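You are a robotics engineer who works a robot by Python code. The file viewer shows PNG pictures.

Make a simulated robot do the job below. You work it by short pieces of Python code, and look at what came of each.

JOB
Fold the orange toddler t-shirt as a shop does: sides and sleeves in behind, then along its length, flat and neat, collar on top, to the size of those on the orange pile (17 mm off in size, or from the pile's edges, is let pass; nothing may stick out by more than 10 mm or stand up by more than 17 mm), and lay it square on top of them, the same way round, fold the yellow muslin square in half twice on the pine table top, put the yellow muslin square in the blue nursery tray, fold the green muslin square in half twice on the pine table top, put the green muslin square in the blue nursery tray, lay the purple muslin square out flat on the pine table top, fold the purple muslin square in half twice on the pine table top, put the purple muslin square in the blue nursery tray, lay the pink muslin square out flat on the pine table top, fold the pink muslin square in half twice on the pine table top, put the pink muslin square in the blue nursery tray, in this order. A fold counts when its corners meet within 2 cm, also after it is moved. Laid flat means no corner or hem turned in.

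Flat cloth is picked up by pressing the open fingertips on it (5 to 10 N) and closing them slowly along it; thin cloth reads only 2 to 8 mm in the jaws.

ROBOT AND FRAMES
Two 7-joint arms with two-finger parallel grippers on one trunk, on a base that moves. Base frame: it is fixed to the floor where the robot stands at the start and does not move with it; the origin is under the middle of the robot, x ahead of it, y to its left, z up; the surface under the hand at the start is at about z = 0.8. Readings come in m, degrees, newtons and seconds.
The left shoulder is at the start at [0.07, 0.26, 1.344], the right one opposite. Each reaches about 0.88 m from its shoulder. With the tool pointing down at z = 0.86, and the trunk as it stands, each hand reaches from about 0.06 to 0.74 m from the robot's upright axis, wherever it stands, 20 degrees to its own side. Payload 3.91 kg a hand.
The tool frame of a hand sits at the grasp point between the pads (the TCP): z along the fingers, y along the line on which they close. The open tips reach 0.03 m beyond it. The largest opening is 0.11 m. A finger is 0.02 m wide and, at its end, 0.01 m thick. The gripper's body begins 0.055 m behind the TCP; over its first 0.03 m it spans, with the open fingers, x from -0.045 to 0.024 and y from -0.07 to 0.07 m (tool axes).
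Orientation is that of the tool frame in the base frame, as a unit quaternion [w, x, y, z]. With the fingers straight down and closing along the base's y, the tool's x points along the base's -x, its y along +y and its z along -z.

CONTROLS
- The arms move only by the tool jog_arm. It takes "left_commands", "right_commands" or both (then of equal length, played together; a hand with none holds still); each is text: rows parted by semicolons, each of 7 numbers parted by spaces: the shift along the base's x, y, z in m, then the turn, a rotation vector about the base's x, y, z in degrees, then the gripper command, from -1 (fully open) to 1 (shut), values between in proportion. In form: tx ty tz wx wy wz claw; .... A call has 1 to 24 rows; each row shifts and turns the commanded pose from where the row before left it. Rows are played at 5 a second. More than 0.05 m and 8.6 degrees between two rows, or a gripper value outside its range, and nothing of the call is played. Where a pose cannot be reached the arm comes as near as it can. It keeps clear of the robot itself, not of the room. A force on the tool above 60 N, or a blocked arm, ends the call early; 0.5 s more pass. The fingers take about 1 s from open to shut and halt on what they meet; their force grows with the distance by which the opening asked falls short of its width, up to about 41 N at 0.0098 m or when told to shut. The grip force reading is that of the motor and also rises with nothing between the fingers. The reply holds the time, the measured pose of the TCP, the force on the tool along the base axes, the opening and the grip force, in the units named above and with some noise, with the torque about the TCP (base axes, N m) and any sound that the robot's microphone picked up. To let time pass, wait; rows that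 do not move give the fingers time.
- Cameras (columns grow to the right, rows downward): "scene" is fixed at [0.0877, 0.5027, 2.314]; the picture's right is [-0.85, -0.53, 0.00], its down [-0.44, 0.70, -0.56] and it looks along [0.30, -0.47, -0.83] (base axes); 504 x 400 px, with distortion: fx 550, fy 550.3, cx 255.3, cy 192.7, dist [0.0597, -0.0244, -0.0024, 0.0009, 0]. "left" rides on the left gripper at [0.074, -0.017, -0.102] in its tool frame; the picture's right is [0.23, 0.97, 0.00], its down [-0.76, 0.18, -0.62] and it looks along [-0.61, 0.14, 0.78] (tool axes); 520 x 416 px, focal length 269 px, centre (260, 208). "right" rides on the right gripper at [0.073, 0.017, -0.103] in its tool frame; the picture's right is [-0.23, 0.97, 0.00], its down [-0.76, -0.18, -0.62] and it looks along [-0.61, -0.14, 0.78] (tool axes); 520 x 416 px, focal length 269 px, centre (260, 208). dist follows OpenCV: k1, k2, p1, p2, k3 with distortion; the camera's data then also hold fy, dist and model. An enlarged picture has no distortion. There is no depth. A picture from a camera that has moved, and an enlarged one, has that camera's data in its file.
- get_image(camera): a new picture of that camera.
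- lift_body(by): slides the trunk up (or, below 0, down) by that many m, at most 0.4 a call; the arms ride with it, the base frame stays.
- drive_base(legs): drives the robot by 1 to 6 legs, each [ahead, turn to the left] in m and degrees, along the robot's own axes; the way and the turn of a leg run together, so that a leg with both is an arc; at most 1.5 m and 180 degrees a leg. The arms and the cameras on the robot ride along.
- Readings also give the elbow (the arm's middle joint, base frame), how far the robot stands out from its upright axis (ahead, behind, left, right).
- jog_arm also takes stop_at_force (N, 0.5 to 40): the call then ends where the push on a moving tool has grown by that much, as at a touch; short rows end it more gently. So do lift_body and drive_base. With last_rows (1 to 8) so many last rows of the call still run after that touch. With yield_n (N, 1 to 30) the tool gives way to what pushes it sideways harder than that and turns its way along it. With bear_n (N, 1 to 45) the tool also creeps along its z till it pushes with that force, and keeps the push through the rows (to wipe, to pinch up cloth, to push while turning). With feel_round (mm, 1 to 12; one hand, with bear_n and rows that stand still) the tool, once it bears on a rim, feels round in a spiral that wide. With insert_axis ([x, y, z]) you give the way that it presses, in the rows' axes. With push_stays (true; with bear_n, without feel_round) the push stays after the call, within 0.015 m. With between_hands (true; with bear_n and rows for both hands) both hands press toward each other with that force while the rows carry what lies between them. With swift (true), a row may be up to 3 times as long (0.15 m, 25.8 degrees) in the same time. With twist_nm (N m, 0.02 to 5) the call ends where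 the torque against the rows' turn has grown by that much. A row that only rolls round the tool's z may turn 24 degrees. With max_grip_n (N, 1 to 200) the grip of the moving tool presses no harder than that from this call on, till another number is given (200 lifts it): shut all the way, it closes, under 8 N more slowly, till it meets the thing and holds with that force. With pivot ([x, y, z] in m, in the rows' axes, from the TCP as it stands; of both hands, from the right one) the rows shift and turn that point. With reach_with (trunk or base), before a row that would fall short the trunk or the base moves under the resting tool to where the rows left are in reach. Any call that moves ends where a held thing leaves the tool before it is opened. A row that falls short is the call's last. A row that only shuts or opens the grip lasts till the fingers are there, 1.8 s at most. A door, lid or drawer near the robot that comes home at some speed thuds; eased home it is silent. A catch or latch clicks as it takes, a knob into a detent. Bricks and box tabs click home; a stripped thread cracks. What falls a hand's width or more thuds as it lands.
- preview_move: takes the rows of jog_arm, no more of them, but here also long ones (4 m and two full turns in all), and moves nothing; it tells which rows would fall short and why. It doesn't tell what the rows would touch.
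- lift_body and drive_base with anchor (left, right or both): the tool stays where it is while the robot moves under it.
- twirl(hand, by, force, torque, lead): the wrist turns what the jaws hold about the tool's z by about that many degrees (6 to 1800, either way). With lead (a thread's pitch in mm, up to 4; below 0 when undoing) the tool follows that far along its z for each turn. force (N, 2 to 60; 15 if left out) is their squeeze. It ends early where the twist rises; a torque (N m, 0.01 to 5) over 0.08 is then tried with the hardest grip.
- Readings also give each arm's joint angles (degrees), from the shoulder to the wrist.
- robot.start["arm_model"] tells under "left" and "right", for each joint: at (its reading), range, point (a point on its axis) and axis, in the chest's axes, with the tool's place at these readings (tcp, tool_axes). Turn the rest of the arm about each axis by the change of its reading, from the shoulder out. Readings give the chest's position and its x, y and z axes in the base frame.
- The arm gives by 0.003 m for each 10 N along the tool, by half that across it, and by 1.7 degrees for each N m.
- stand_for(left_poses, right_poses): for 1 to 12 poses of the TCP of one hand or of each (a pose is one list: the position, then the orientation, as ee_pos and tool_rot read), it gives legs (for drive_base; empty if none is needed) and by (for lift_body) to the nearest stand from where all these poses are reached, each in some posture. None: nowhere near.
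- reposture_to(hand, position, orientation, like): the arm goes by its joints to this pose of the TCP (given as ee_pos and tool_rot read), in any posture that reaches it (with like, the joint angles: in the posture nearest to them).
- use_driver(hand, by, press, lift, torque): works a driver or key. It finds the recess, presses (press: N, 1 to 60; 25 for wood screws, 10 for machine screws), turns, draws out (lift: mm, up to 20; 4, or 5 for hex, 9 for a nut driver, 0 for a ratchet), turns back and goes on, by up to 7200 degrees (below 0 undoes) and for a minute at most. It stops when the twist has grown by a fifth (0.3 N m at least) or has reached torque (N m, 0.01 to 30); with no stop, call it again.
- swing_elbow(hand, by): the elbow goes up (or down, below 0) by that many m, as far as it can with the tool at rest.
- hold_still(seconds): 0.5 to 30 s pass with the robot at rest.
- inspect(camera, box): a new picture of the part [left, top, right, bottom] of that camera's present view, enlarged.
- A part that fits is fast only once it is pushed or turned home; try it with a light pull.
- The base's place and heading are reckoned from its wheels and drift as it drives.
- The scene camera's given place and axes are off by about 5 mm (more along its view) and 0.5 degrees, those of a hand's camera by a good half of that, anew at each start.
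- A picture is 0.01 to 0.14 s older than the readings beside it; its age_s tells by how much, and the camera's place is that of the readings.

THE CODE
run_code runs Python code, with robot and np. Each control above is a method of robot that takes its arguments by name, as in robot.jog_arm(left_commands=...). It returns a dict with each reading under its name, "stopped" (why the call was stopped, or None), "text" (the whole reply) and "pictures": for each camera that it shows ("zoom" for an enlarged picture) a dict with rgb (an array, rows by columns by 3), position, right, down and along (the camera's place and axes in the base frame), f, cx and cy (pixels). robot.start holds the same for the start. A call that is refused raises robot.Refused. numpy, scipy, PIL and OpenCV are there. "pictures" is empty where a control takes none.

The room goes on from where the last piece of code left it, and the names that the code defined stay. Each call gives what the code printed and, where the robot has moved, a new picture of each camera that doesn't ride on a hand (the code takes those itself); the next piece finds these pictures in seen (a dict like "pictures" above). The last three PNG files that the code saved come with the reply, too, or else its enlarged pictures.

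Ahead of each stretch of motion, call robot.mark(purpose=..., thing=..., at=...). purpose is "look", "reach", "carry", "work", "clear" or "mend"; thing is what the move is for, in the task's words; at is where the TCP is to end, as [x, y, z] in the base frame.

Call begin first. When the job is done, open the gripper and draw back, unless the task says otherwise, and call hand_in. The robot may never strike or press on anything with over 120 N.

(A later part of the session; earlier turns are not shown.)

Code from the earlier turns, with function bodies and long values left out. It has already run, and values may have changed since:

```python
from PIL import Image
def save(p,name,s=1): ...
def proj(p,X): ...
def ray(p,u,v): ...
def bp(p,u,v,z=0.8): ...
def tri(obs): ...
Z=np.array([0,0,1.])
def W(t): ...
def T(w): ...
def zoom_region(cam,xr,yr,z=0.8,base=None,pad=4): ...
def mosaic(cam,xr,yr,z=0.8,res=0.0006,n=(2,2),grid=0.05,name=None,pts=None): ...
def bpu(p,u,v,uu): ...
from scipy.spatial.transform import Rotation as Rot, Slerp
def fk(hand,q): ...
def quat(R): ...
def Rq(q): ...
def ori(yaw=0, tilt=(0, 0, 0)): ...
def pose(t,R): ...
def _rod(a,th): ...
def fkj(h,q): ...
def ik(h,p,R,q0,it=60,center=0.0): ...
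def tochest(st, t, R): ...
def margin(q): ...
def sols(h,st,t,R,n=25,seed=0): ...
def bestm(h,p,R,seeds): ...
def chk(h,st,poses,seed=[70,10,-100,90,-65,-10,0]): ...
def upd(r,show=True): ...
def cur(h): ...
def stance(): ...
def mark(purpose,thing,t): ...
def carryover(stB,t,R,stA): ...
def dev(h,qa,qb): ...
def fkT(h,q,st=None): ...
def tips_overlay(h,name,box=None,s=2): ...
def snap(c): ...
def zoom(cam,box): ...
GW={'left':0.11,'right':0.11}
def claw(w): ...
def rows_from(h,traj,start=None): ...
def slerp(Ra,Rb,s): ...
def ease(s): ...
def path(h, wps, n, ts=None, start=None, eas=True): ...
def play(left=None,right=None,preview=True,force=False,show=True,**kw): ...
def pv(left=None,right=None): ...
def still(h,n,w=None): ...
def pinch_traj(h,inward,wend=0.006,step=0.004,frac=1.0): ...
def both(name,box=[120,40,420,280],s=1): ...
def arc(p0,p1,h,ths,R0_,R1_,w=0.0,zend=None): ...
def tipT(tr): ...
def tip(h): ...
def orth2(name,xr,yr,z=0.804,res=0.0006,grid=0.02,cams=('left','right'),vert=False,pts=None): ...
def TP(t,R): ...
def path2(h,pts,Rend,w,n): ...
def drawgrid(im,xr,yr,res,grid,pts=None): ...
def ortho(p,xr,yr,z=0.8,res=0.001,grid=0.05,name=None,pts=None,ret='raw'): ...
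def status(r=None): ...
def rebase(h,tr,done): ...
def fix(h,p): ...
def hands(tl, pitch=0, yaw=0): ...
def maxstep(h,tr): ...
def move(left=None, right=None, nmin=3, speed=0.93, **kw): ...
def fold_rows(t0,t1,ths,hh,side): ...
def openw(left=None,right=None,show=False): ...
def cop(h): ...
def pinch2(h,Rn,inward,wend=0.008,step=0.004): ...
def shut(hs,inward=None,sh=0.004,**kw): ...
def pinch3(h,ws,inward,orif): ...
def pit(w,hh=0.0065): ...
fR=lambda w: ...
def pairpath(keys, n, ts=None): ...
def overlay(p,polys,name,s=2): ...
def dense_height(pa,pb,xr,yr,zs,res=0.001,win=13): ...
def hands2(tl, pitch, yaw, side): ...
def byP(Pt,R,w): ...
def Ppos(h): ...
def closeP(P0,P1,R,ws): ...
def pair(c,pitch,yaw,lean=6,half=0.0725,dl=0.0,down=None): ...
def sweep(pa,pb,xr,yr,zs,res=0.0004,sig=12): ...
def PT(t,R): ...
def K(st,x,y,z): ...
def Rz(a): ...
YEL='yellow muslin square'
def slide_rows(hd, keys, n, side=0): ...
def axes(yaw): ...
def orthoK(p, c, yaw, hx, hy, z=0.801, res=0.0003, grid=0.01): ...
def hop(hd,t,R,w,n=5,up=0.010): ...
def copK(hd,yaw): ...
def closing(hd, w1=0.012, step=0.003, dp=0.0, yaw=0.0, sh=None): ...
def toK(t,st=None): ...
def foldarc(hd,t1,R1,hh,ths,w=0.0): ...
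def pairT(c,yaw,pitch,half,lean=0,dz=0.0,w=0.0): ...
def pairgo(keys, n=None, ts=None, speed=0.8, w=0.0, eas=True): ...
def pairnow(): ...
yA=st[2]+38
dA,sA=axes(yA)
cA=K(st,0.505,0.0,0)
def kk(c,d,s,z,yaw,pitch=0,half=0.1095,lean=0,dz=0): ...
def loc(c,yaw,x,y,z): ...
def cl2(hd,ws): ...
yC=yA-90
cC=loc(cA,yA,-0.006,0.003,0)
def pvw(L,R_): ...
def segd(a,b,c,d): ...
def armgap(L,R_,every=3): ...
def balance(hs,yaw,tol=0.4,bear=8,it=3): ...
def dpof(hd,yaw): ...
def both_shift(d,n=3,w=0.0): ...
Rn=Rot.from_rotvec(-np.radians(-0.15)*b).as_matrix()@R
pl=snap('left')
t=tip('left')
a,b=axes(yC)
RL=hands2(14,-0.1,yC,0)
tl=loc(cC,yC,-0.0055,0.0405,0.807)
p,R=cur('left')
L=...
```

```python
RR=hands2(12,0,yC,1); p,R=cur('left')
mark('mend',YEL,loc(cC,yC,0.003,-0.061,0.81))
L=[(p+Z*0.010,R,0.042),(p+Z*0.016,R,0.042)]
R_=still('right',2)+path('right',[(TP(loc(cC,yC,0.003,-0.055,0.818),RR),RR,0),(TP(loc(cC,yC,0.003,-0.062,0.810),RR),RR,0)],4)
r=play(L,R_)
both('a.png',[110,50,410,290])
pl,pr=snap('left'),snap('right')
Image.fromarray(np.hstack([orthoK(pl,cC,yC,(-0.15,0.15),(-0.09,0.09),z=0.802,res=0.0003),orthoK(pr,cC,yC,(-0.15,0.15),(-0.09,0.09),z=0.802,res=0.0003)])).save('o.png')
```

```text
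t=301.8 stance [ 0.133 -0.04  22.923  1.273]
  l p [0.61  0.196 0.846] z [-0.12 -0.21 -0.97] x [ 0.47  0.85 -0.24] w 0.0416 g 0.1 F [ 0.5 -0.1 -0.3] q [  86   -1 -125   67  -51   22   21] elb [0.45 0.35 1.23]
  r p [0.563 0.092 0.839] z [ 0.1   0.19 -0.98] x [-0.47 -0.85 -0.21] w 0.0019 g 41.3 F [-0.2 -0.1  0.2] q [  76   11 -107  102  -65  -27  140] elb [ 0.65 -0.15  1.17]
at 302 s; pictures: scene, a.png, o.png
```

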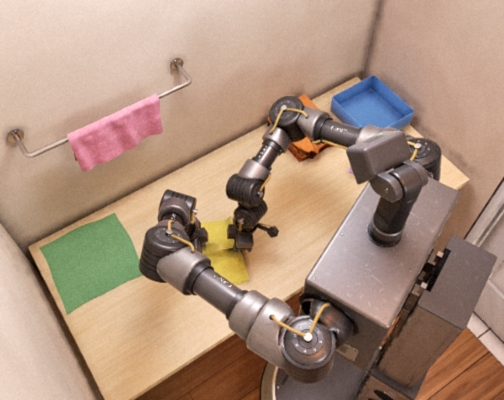

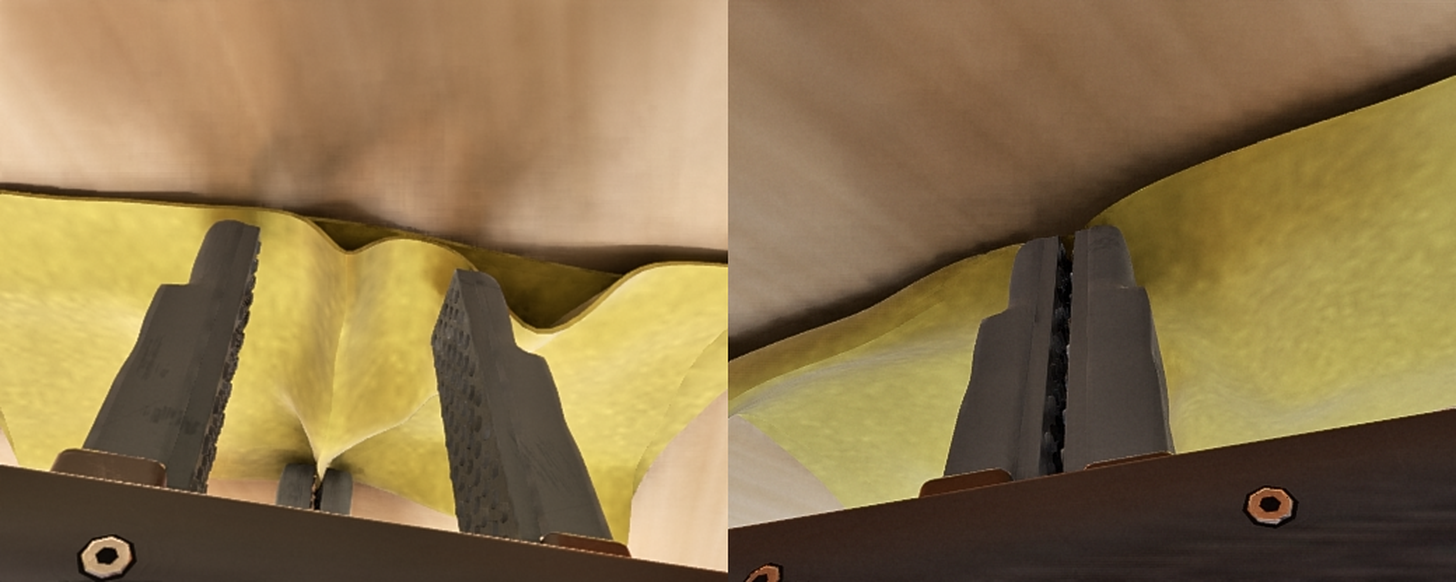

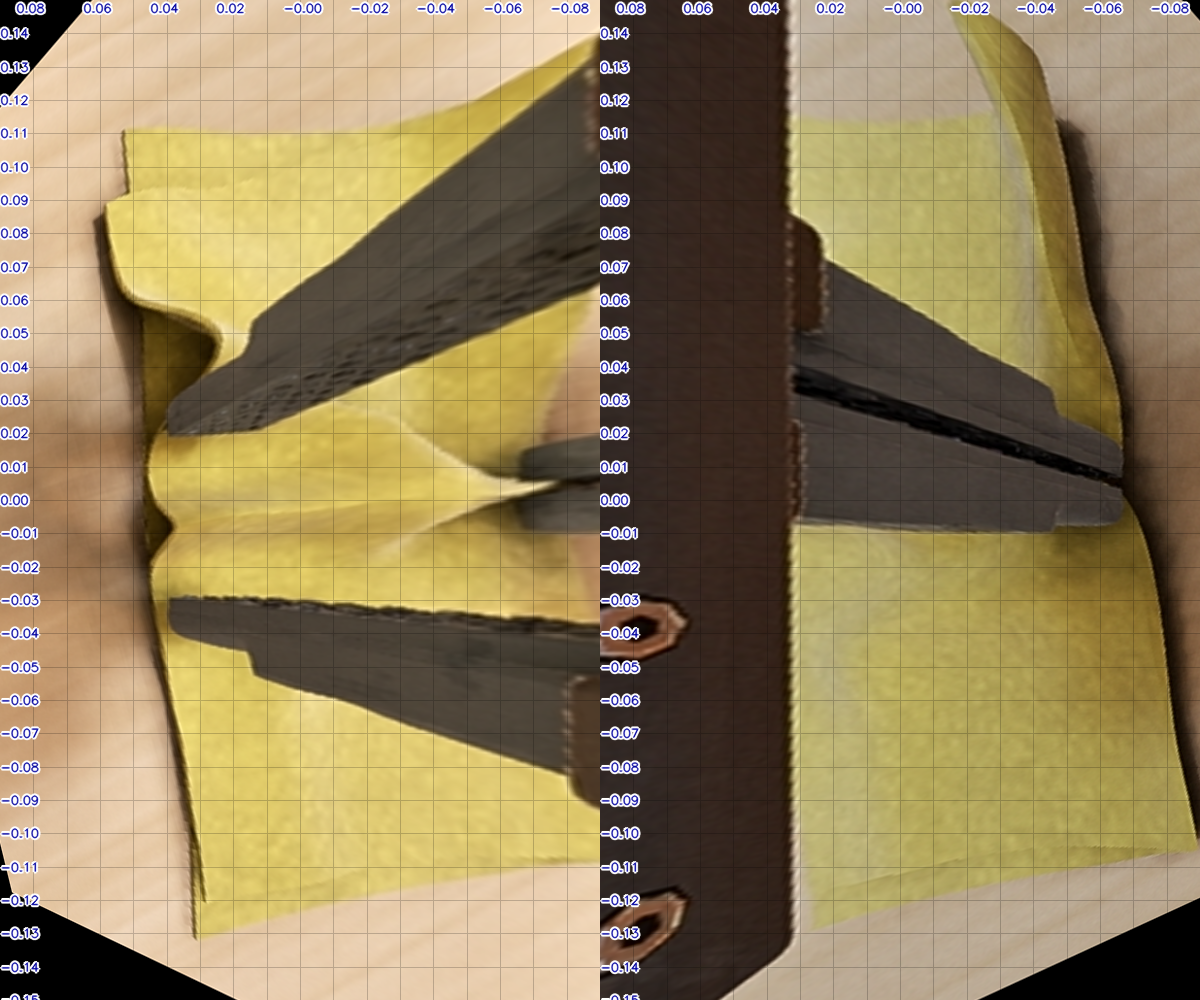

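```python
mark('mend',YEL,loc(cC,yC,0.0,-0.065,0.835))
r=openw(None,0.03)
k0=pairnow(); print(np.round(k0,3))
eL=loc(cC,yC,-0.092,-0.074,0); eR=loc(cC,yC,0.097,-0.046,0); cm=(eL+eR)/2; yD=yA+8
keys=[k0,(k0[0],k0[1],0.842,yC+3,0,0.054,12,0),(cm[0]*0.5+k0[0]*0.5,cm[1]*0.5+k0[1]*0.5,0.85,yC+48,0,0.082,7,0),(cm[0],cm[1],0.838,yD,2,0.0955,0,0)]
L,R_=pairgo(keys,speed=0.92,w=0.030); print(len(L)); armgap(L,R_,5)
r=play(L,R_)
pl,pr=snap('left'),snap('right')
both('a.png',[110,40,410,280])
Image.fromarray(np.hstack([orthoK(pl,cm,yD,(-0.05,0.15),(0.0,0.15),z=0.803,res=0.00025),orthoK(pr,cm,yD,(-0.05,0.15),(-0.15,0.0),z=0.803,res=0.00025)])).save('o.png')
zs=zoom('scene',[175,205,285,305]); save(zs,'s.png',2)
```

```text
open {'left': 0.0416, 'right': 0.0298}
[  0.586   0.144   0.813 -23.81   -0.049   0.051  13.145   0.003]
22
0 wrist 0.201 fore 0.201 [  83.    2. -113.   67.  -61.   14.   20.] [  75.   13. -105.  104.  -67.  -28.  135.]
5 wrist 0.205 fore 0.205 [  83.    5. -108.   74.  -65.    8.   28.] [  81.   14. -107.  108.  -67.  -21.  133.]
10 wrist 0.218 fore 0.218 [  83.   12. -107.   95.  -65.   -7.   77.] [  83.   20. -108.  104.  -64.  -11.   87.]
15 wrist 0.208 fore 0.208 [  85.    7. -112.  106.  -68.  -14.  122.] [  85.   17. -110.   94.  -65.   -5.   53.]
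20 wrist 0.193 fore 0.193 [  84.   -0. -113.  107.  -71.  -14.  150.] [  84.   13. -111.   88.  -66.   -5.   31.]
21 wrist 0.191 fore 0.191 [  84.   -1. -113.  107.  -71.  -13.  153.] [  84.   13. -111.   88.  -66.   -6.   29.]
t=308.0 stance [ 0.133 -0.04  22.923  1.272]
  l p [0.476 0.133 0.868] z [ 0.01  0.03 -1.  ] x [-0.93  0.36  0.  ] w 0.0296 g 0.1 F [ 0.4  0.3 -0.2] q [  84   -1 -112  107  -72  -14  153] elb [0.45 0.34 1.22]
  r p [0.654 0.064 0.868] z [ 0.02  0.03 -1.  ] x [ 0.93 -0.36  0.  ] w 0.0298 g 0.1 F [-0.   0.1  0. ] q [  89   11 -119   89  -59   -2   32] elb [ 0.66 -0.15  1.25]
at 308 s; pictures: scene, a.png, o.png, s.png
```

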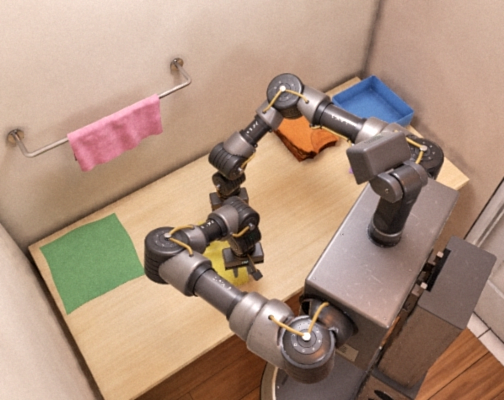

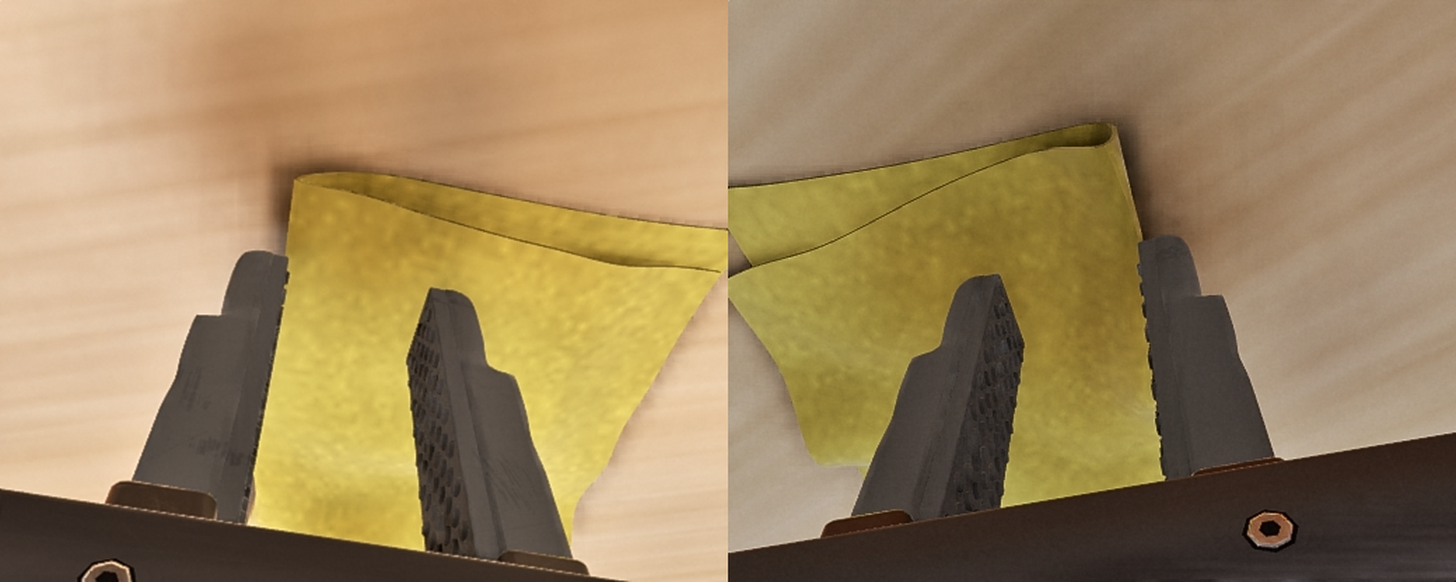

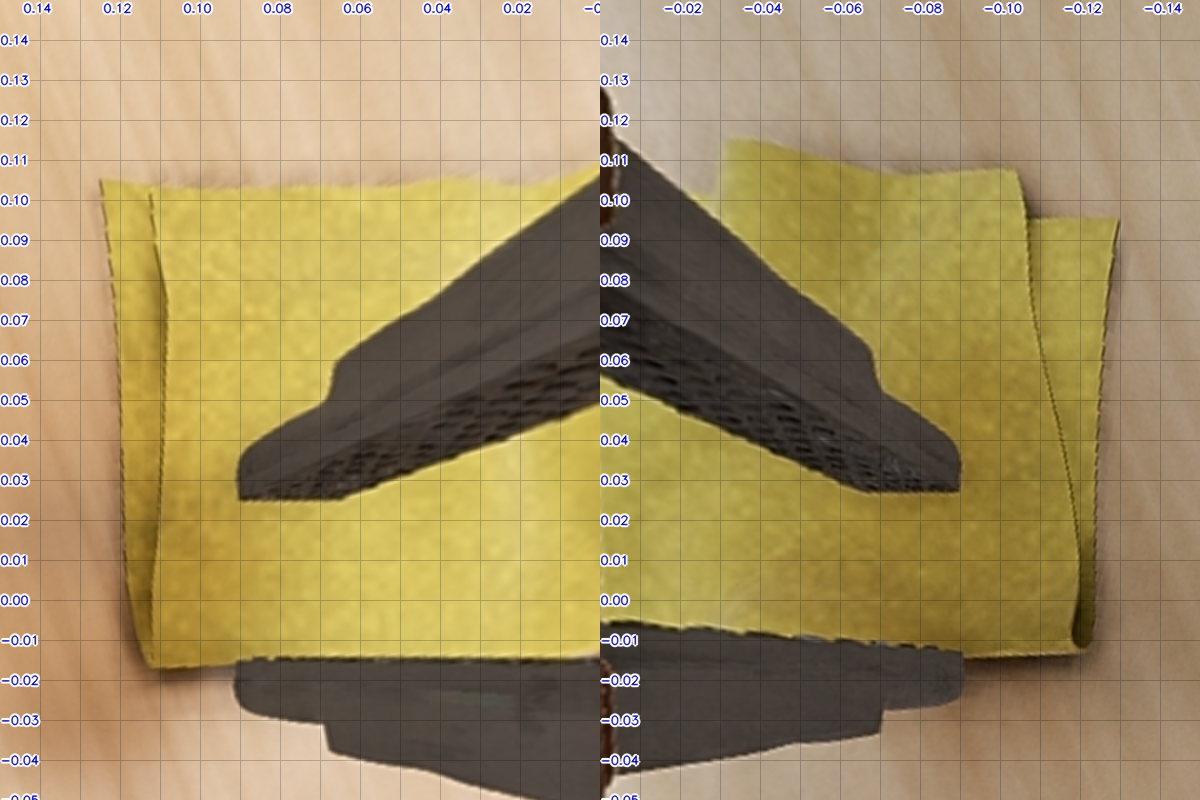

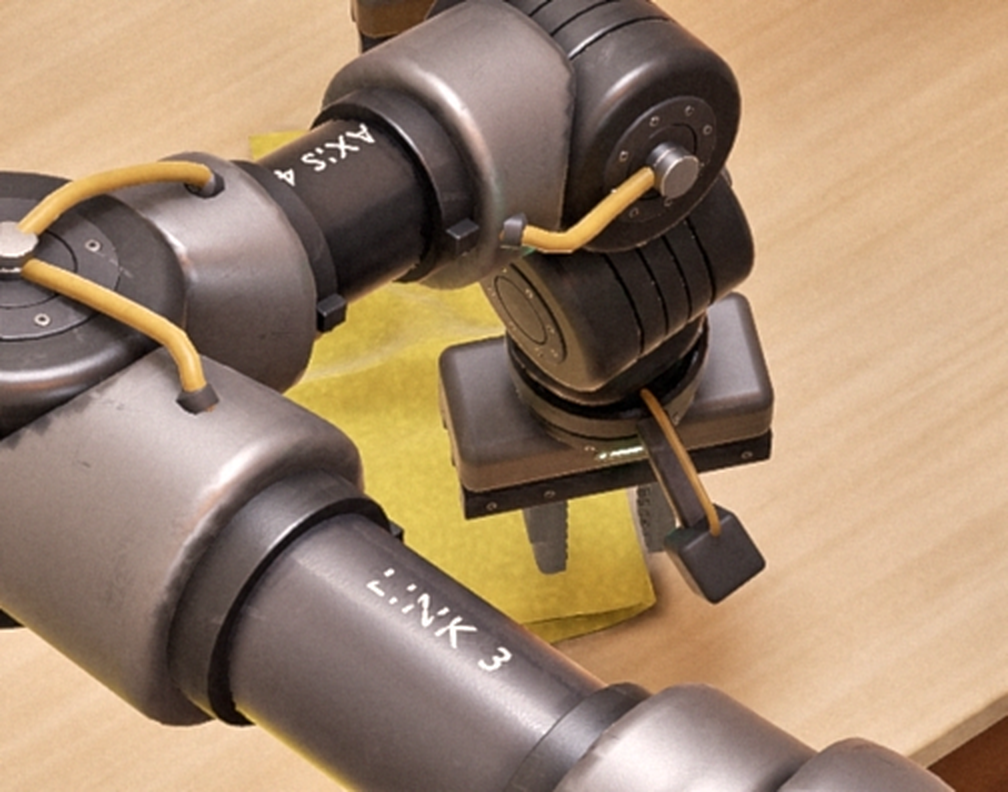

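```python
RL,RR=hands2(0,2.5,yD,0),hands2(0,1.3,yD,1); a,b=axes(yD)
tl=loc(cm,yD,-0.0108,0.102,0.8065); tr_=loc(cm,yD,-0.007,-0.109,0.8075)
mark('mend',YEL,(tl+tr_)/2)
r=play(path('left',[(TP(tl+Z*0.014,RL),RL,0.0245),(TP(tl,RL),RL,0.0245)],5),path('right',[(TP(tr_+Z*0.014,RR),RR,0.040),(TP(tr_,RR),RR,0.040)],5),show=False)
r=play(still('left',4),still('right',4),bear_n=7); print(copK('left',yD),copK('right',yD),tip('left'),tip('right'))
both('a.png',[150,60,370,236])
```

```text
* left_mean force : [0.22, 0.08, 1.82]
  * right_mean force : [0.02, -0.45, 2.11]
t=310.7 stance [ 0.132 -0.04  22.917  1.273]
  l p [0.466 0.125 0.831] z [ 0.02  0.05 -1.  ] x [-0.93  0.36 -0.  ] w 0.0236 g 0.3 F [-0.8 -0.   7.8] q [  79   -3 -115  104  -71  -18  152] elb [0.45 0.33 1.19]
  r p [0.664 0.054 0.833] z [ 0.01  0.02 -1.  ] x [ 0.93 -0.36  0.  ] w 0.0395 g 0.1 F [ 0.2 -1.5  7.9] q [  85   11 -122   84  -56   -2   28] elb [ 0.66 -0.15  1.23]
[0.012 0.005] [0.025 0.007] [0.467 0.126 0.801] [0.664 0.054 0.803]
at 311 s; pictures: scene, a.png
```

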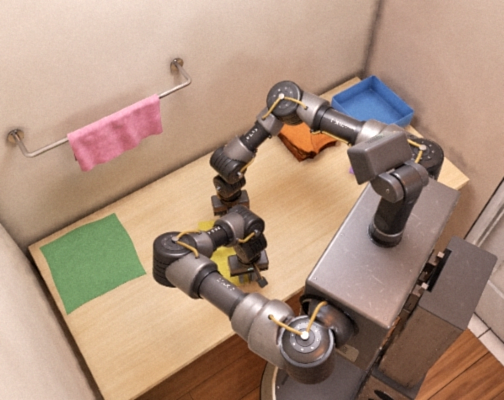

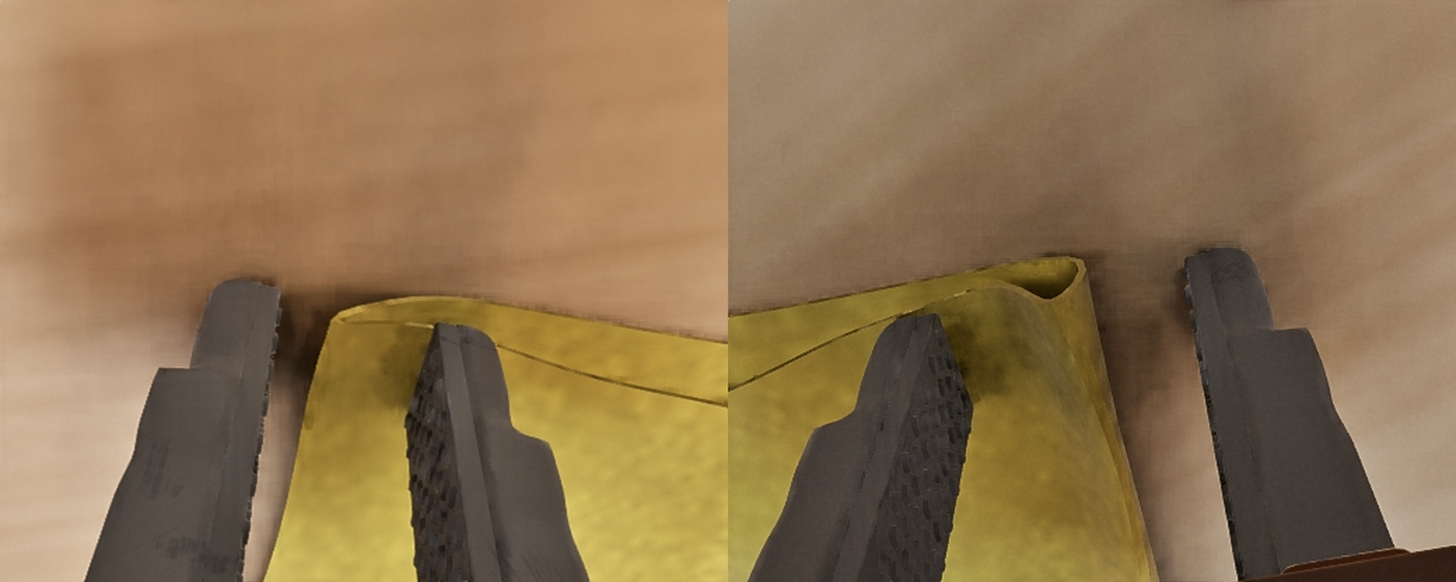

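```python
def closeP2(hd,shift,yaw,n=5):
    p,R=cur(hd); a,b=axes(yaw); w0=GW[hd]; out=[]
    for i in range(1,n+1):
        s=i/n; out.append((p+a*shift*s,R,w0+(0.012-w0)*s))
    return out+[(p+a*shift,R,0.0)]
r=play(closeP2('left',0.002,yD),closeP2('right',-0.0055,yD),bear_n=7)
both('a.png',[150,60,370,236])
```

```text
t=317.0 stance [ 0.132 -0.04  22.923  1.272]
  l p [0.467 0.127 0.832] z [ 0.02  0.04 -1.  ] x [-0.93  0.36 -0.01] w 0.0025 g 41.5 F [0.9 0.1 7.2] q [  79   -2 -115  104  -71  -18  152] elb [0.45 0.33 1.19]
  r p [0.662 0.049 0.833] z [ 0.01  0.02 -1.  ] x [ 0.94 -0.35 -0.  ] w 0.0046 g 4.8 F [-1.9 -0.7  9.1] q [  85   12 -121   85  -56   -2   28] elb [ 0.66 -0.15  1.23]
at 317 s; pictures: scene, a.png
```

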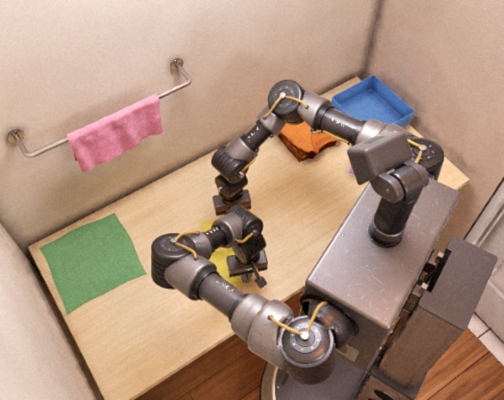

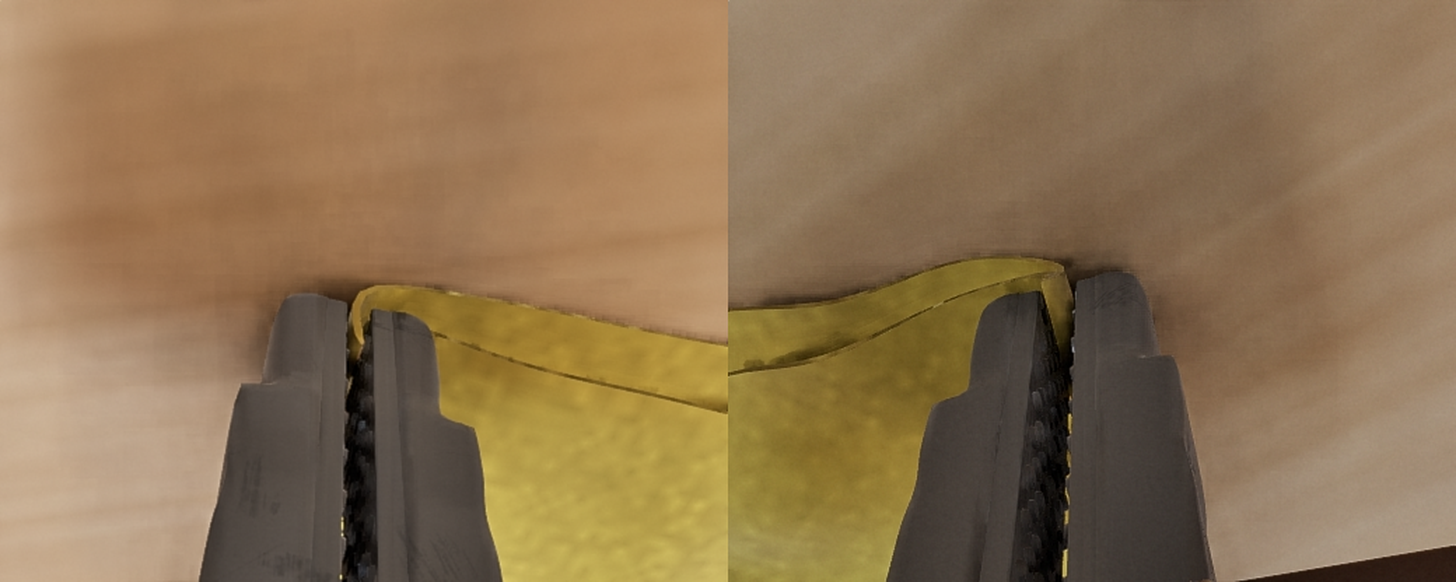

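```python
def hanglay(k0,c,yaw,hf,s_top=0.082,s_end=-0.058,pitch_end=10,lean=0,ztop=0.945,zend=0.808,via=None):
    d,_=axes(yaw); p0=np.array(k0[:3]); top=c+s_top*d
    up=[k0,(p0[0]+0.2*(top[0]-p0[0]),p0[1]+0.2*(top[1]-p0[1]),0.86,k0[3]+0.2*(yaw-k0[3]),0,k0[5]+0.6*(hf-k0[5]),lean,0),
        (p0[0]+0.6*(top[0]-p0[0]),p0[1]+0.6*(top[1]-p0[1]),ztop-0.018,k0[3]+0.6*(yaw-k0[3]),0,hf,lean,0),kk(c,d,s_top,ztop,yaw,0,hf,lean)]
    span=s_top-s_end
    dn=[up[-1],kk(c,d,s_top-0.16*span,ztop-0.033,yaw,0.2*pitch_end,hf,lean),kk(c,d,s_top-0.52*span,0.862,yaw,0.5*pitch_end,hf,lean),kk(c,d,s_top-0.84*span,zend+0.017,yaw,0.85*pitch_end,hf,lean),kk(c,d,s_end,zend,yaw,pitch_end,hf,lean)]
    return up,dn
k0=pairnow(); print(np.round(k0,4))
up,dn=hanglay(k0,cA,yA,0.1122)
mark('mend',YEL,up[-1][:3])
r=play(*pairgo(up,speed=0.6))
both('b.png',[130,20,390,228])
if r and not r['stopped']:
    dn[0]=pairnow(); mark('work',YEL,dn[-1][:3])
    r=play(*pairgo(dn,speed=0.45))
pl,pr=snap('left'),snap('right')
Image.fromarray(np.hstack([orthoK(pl,cA,yA,(-0.09,0.10),(0.02,0.17),z=0.802,res=0.00025),orthoK(pr,cA,yA,(-0.09,0.10),(-0.17,-0.02),z=0.802,res=0.00025)])).save('o.png')
z1=zoom('left',[290,110,450,238]); z2=zoom('right',[70,110,230,238])
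Image.fromarray(np.hstack([z1['rgb'],z2['rgb']])).resize((1456,582),Image.LANCZOS).save('a.png')
```

```text
[ 0.565  0.089  0.802 68.059  1.889  0.105  0.216 -0.001]
t=319.7 stance [ 0.133 -0.04  22.923  1.273]
  l p [0.54  0.285 0.972] z [ 0.  0. -1.] x [-0.87  0.49  0.  ] w 0.0025 g 41.2 F [ 0.7 -0.1 -0.3] q [  99   18 -113  103  -69    4  122] elb [0.4  0.45 1.32]
  r p [0.736 0.174 0.971] z [ 0. -0. -1.] x [ 0.87 -0.49  0.  ] w 0.0023 g 40.6 F [ 0.   0.  -0.3] q [  95  -10 -122   44  -69   27   20] elb [ 0.6  -0.03  1.29]
t=322.7 stance [ 0.133 -0.04  22.923  1.274]
  l p [0.469 0.155 0.838] z [ 0.08  0.15 -0.99] x [-0.88  0.48  0.  ] w 0.0025 g 41.0 F [ 0.2  0.3 -0.2] q [  82   -4 -120  106  -72  -21  150] elb [0.46 0.32 1.21]
  r p [0.666 0.046 0.837] z [ 0.08  0.15 -0.98] x [ 0.87 -0.49 -0.  ] w 0.0023 g 40.6 F [-0.3 -0.1 -0.5] q [  84   18 -118   93  -52  -13   34] elb [ 0.67 -0.2   1.22]
at 323 s; pictures: scene, b.png, o.png, a.png
```

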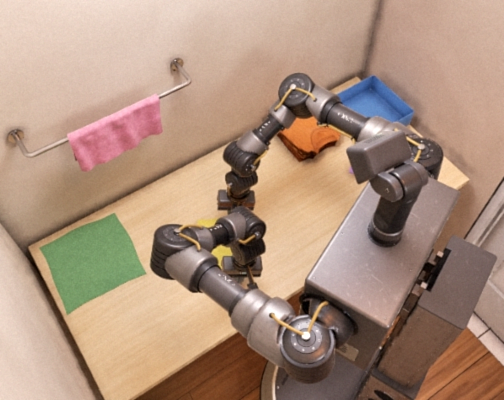

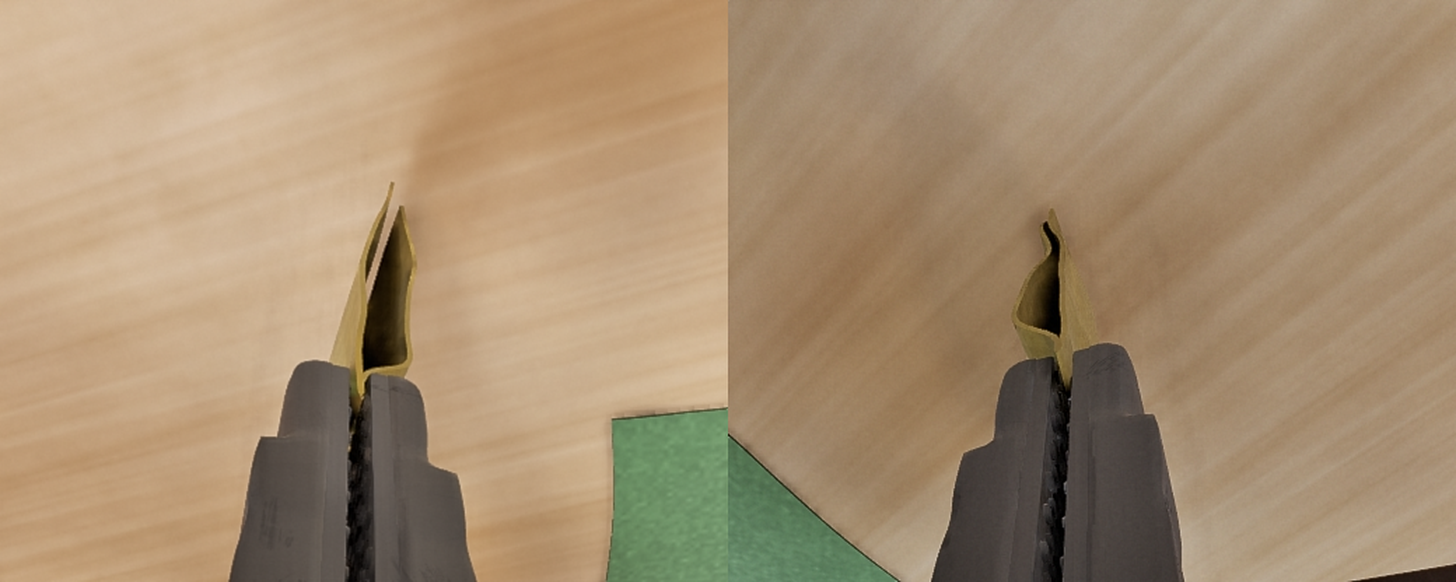

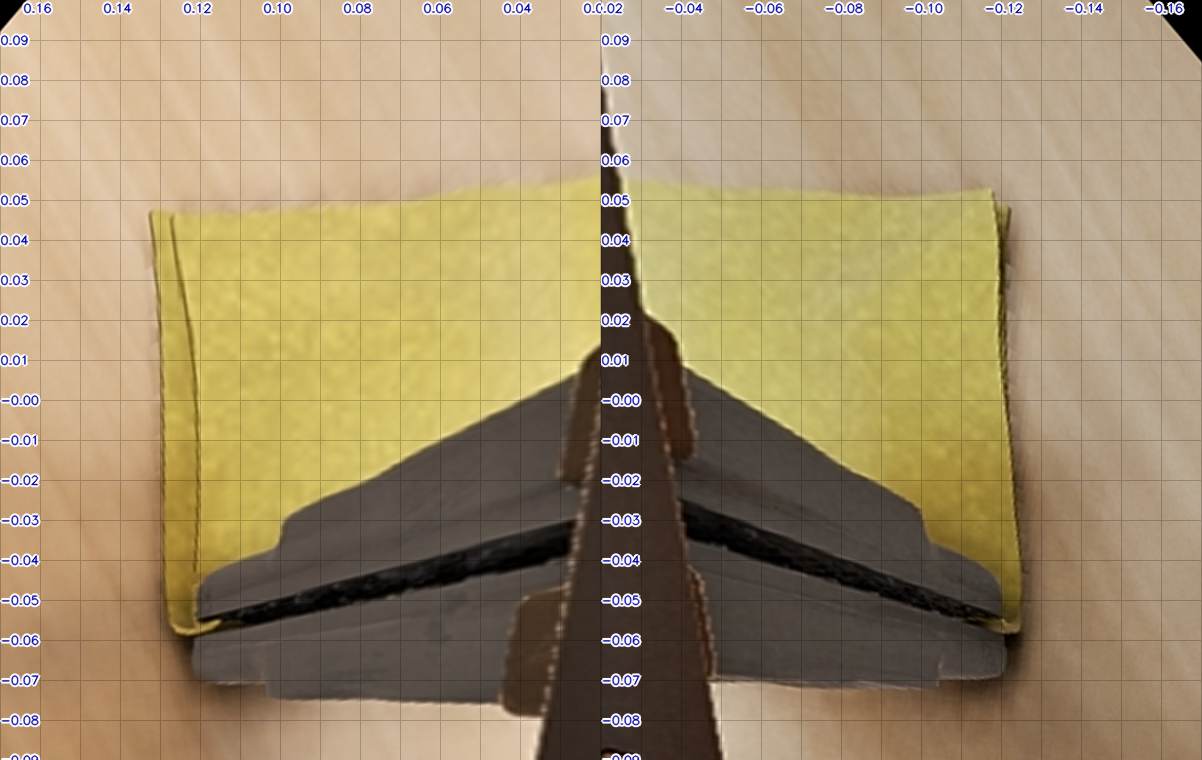

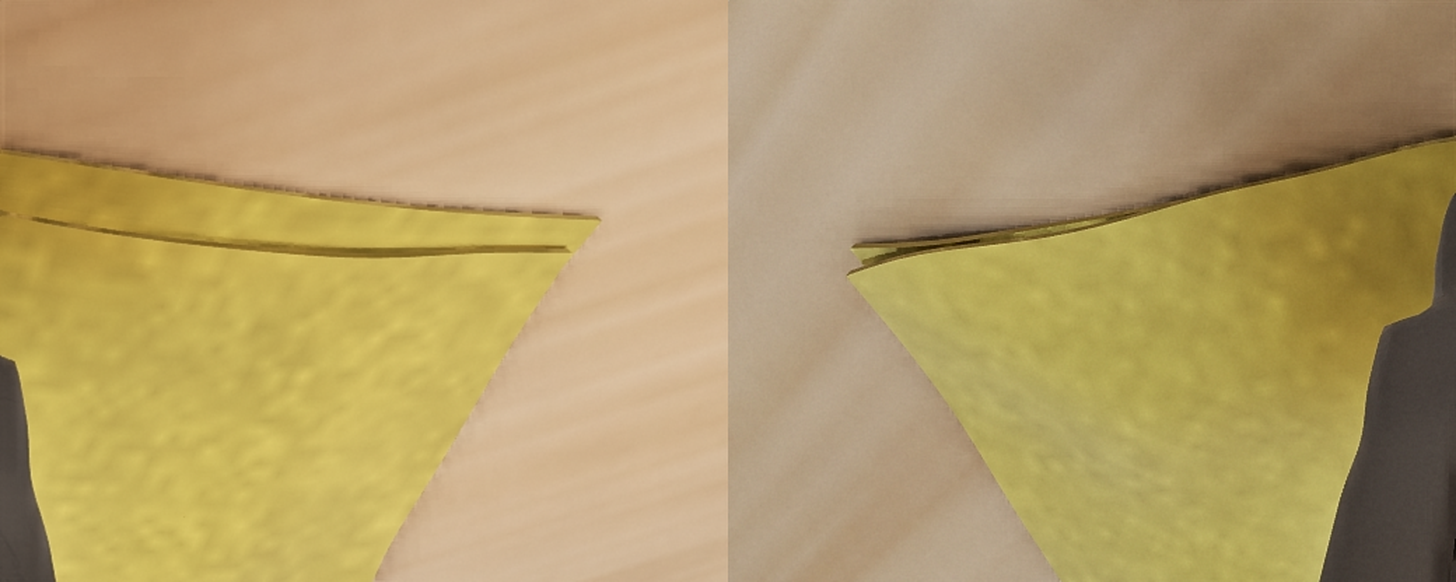

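```python
mark('clear',YEL,cA-0.06*dA+Z*0.84)
r=openw(0.034,0.034)
k0=pairnow(); cs=loc(cC,yC,0.001,0.013,0)
keys=[k0,(k0[0]-0.003*dA[0],k0[1]-0.003*dA[1],0.838,yA-4,8,0.112,1,0),(cs[0]-0.025*dA[0],cs[1]-0.025*dA[1],0.845,yA-45,3,0.082,8,0),(cs[0],cs[1],0.824,yC,0,0.045,13,0)]
L,R_=pairgo(keys,speed=0.92,w=0.046)
L[:3]=[(p,R,0.034) for p,R,w in L[:3]]; R_[:3]=[(p,R,0.034) for p,R,w in R_[:3]]
mark('reach',YEL,(cs[0],cs[1],0.824))
r=play(L,R_)
def look2(c,yaw,z=0.803,hx=(-0.15,0.15),hy=(-0.09,0.09),res=0.0003,name='o.png'):
    pl,pr=snap('left'),snap('right')
    Image.fromarray(np.hstack([orthoK(pl,c,yaw,hx,hy,z=z,res=res),orthoK(pr,c,yaw,hx,hy,z=z,res=res)])).save(name); return pl,pr
pl,pr=look2(cC,yC)
both('a.png',[110,40,410,280])
```

```text
open {'left': 0.0344, 'right': 0.0344}
t=327.7 stance [ 0.133 -0.04  22.923  1.273]
  l p [0.625 0.208 0.853] z [-0.11 -0.2  -0.97] x [ 0.47  0.85 -0.23] w 0.0464 g 0.0 F [ 0.4 -0.1 -0.3] q [  88   -2 -129   64  -48   26   22] elb [0.46 0.34 1.24]
  r p [0.575 0.119 0.854] z [ 0.11  0.19 -0.97] x [-0.48 -0.85 -0.22] w 0.0464 g 0.0 F [ 0.2 -0.  -0.7] q [  76    9 -104   98  -67  -25  138] elb [ 0.65 -0.14  1.18]
at 328 s; pictures: scene, o.png, a.png
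```

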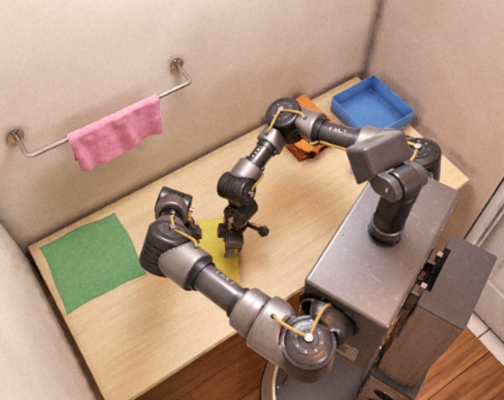

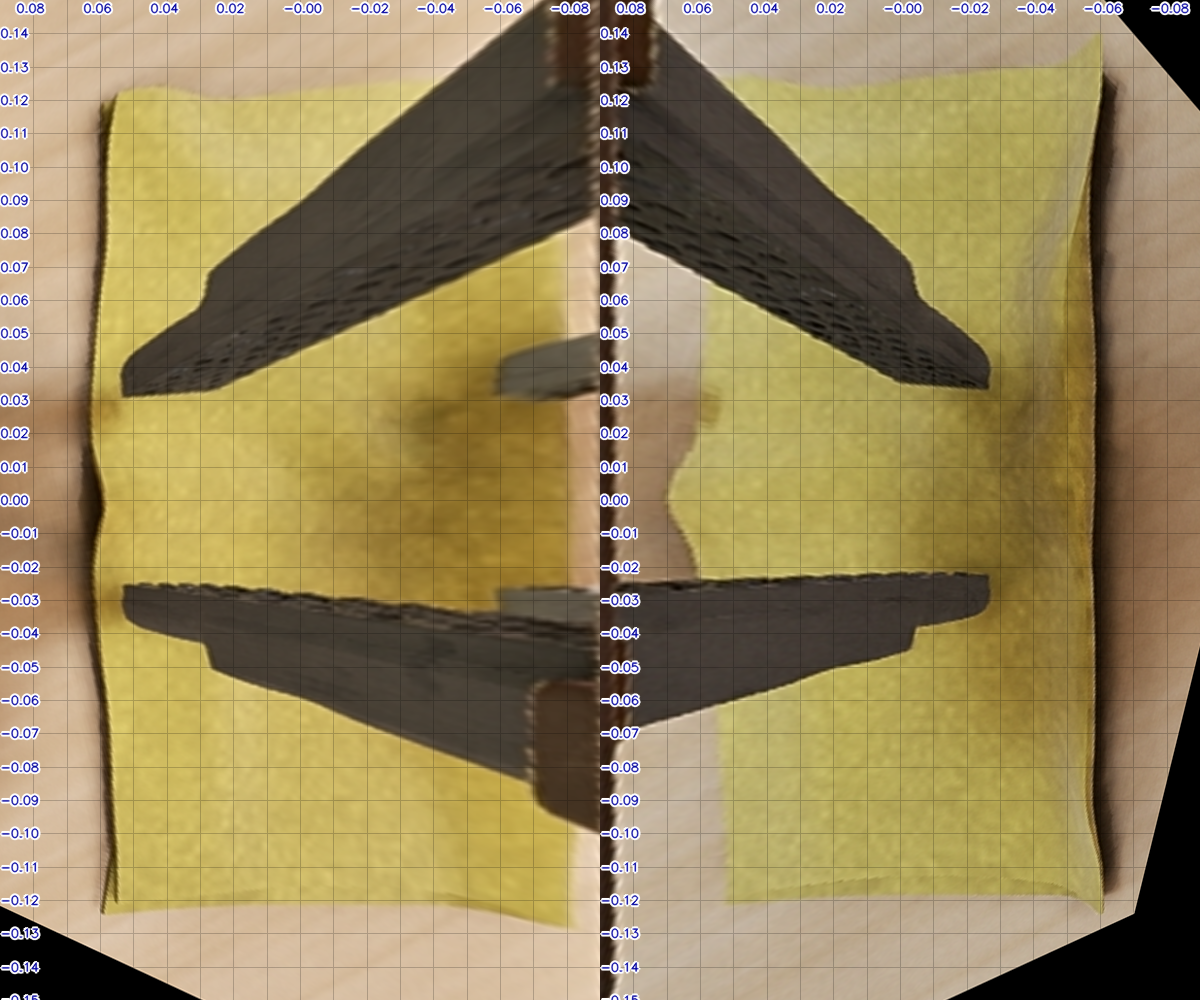

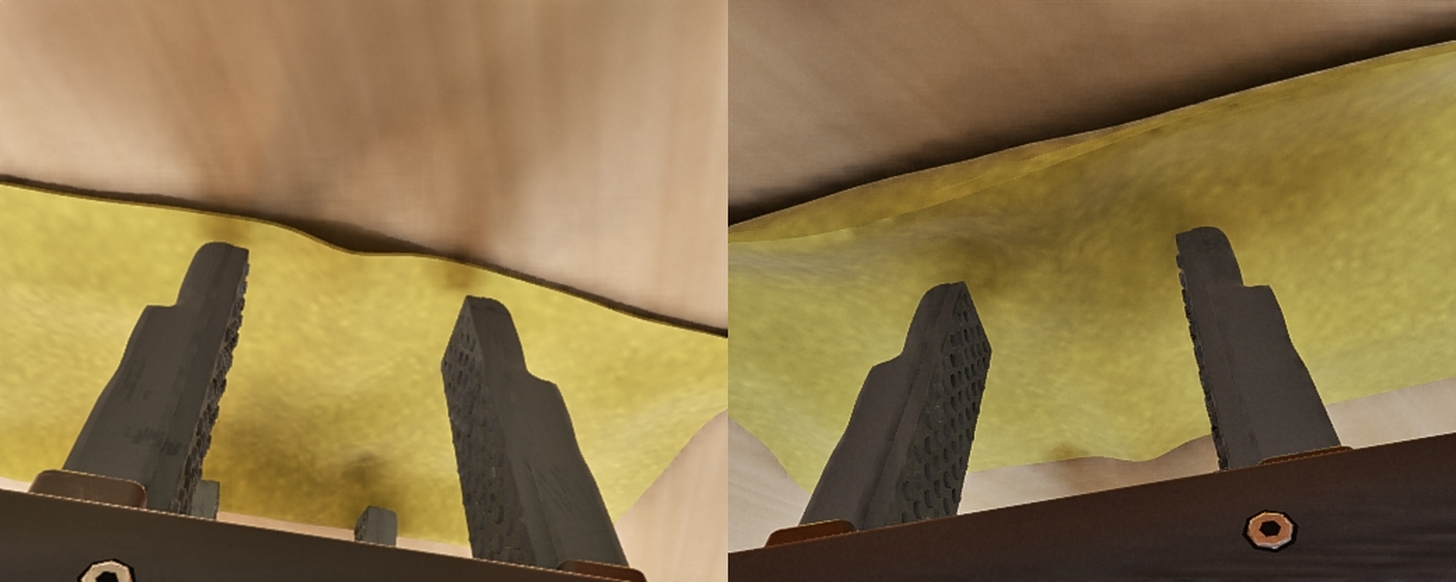

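```python
RR=hands2(12.5,-0.4,yC,1); a,b=axes(yC)
tr_=loc(cC,yC,0.003,-0.032,0.809)
mark('work',YEL,loc(cC,yC,0.003,-0.047,0.805))
r=play(None,path2('right',[TP(tr_,RR)],RR,0.046,3),show=False)
r=play(None,still('right',4),bear_n=7,show=False); print(copK('right',yC),T(r['right_ft_force']),tip('right'))
p,R=cur('right')
r=play(None,[(p-b*s,R,0.046) for s in (0.003,0.007,0.011,0.015)],bear_n=7); print(copK('right',yC),tip('right'))
pl,pr=look2(cC,yC)
both('a.png',[110,40,410,280])
```

```text
[ 0.018 -0.009] [-1.085 -2.234  9.1  ] [0.58  0.125 0.805]
t=331.2 stance [ 0.133 -0.04  22.928  1.273]
  l p [0.625 0.208 0.853] z [-0.11 -0.2  -0.97] x [ 0.47  0.85 -0.23] w 0.0464 g 0.1 F [ 0.3  0.  -0.1] q [  88   -2 -129   64  -48   26   21] elb [0.46 0.34 1.24]
  r p [0.571 0.108 0.834] z [ 0.1   0.2  -0.97] x [-0.47 -0.85 -0.22] w 0.0464 g 0.1 F [1.2 2.3 8.7] q [  74   10 -105   98  -65  -27  135] elb [ 0.65 -0.15  1.16]
[ 0.016 -0.006] [0.574 0.114 0.805]
at 331 s; pictures: scene, o.png, a.png
```

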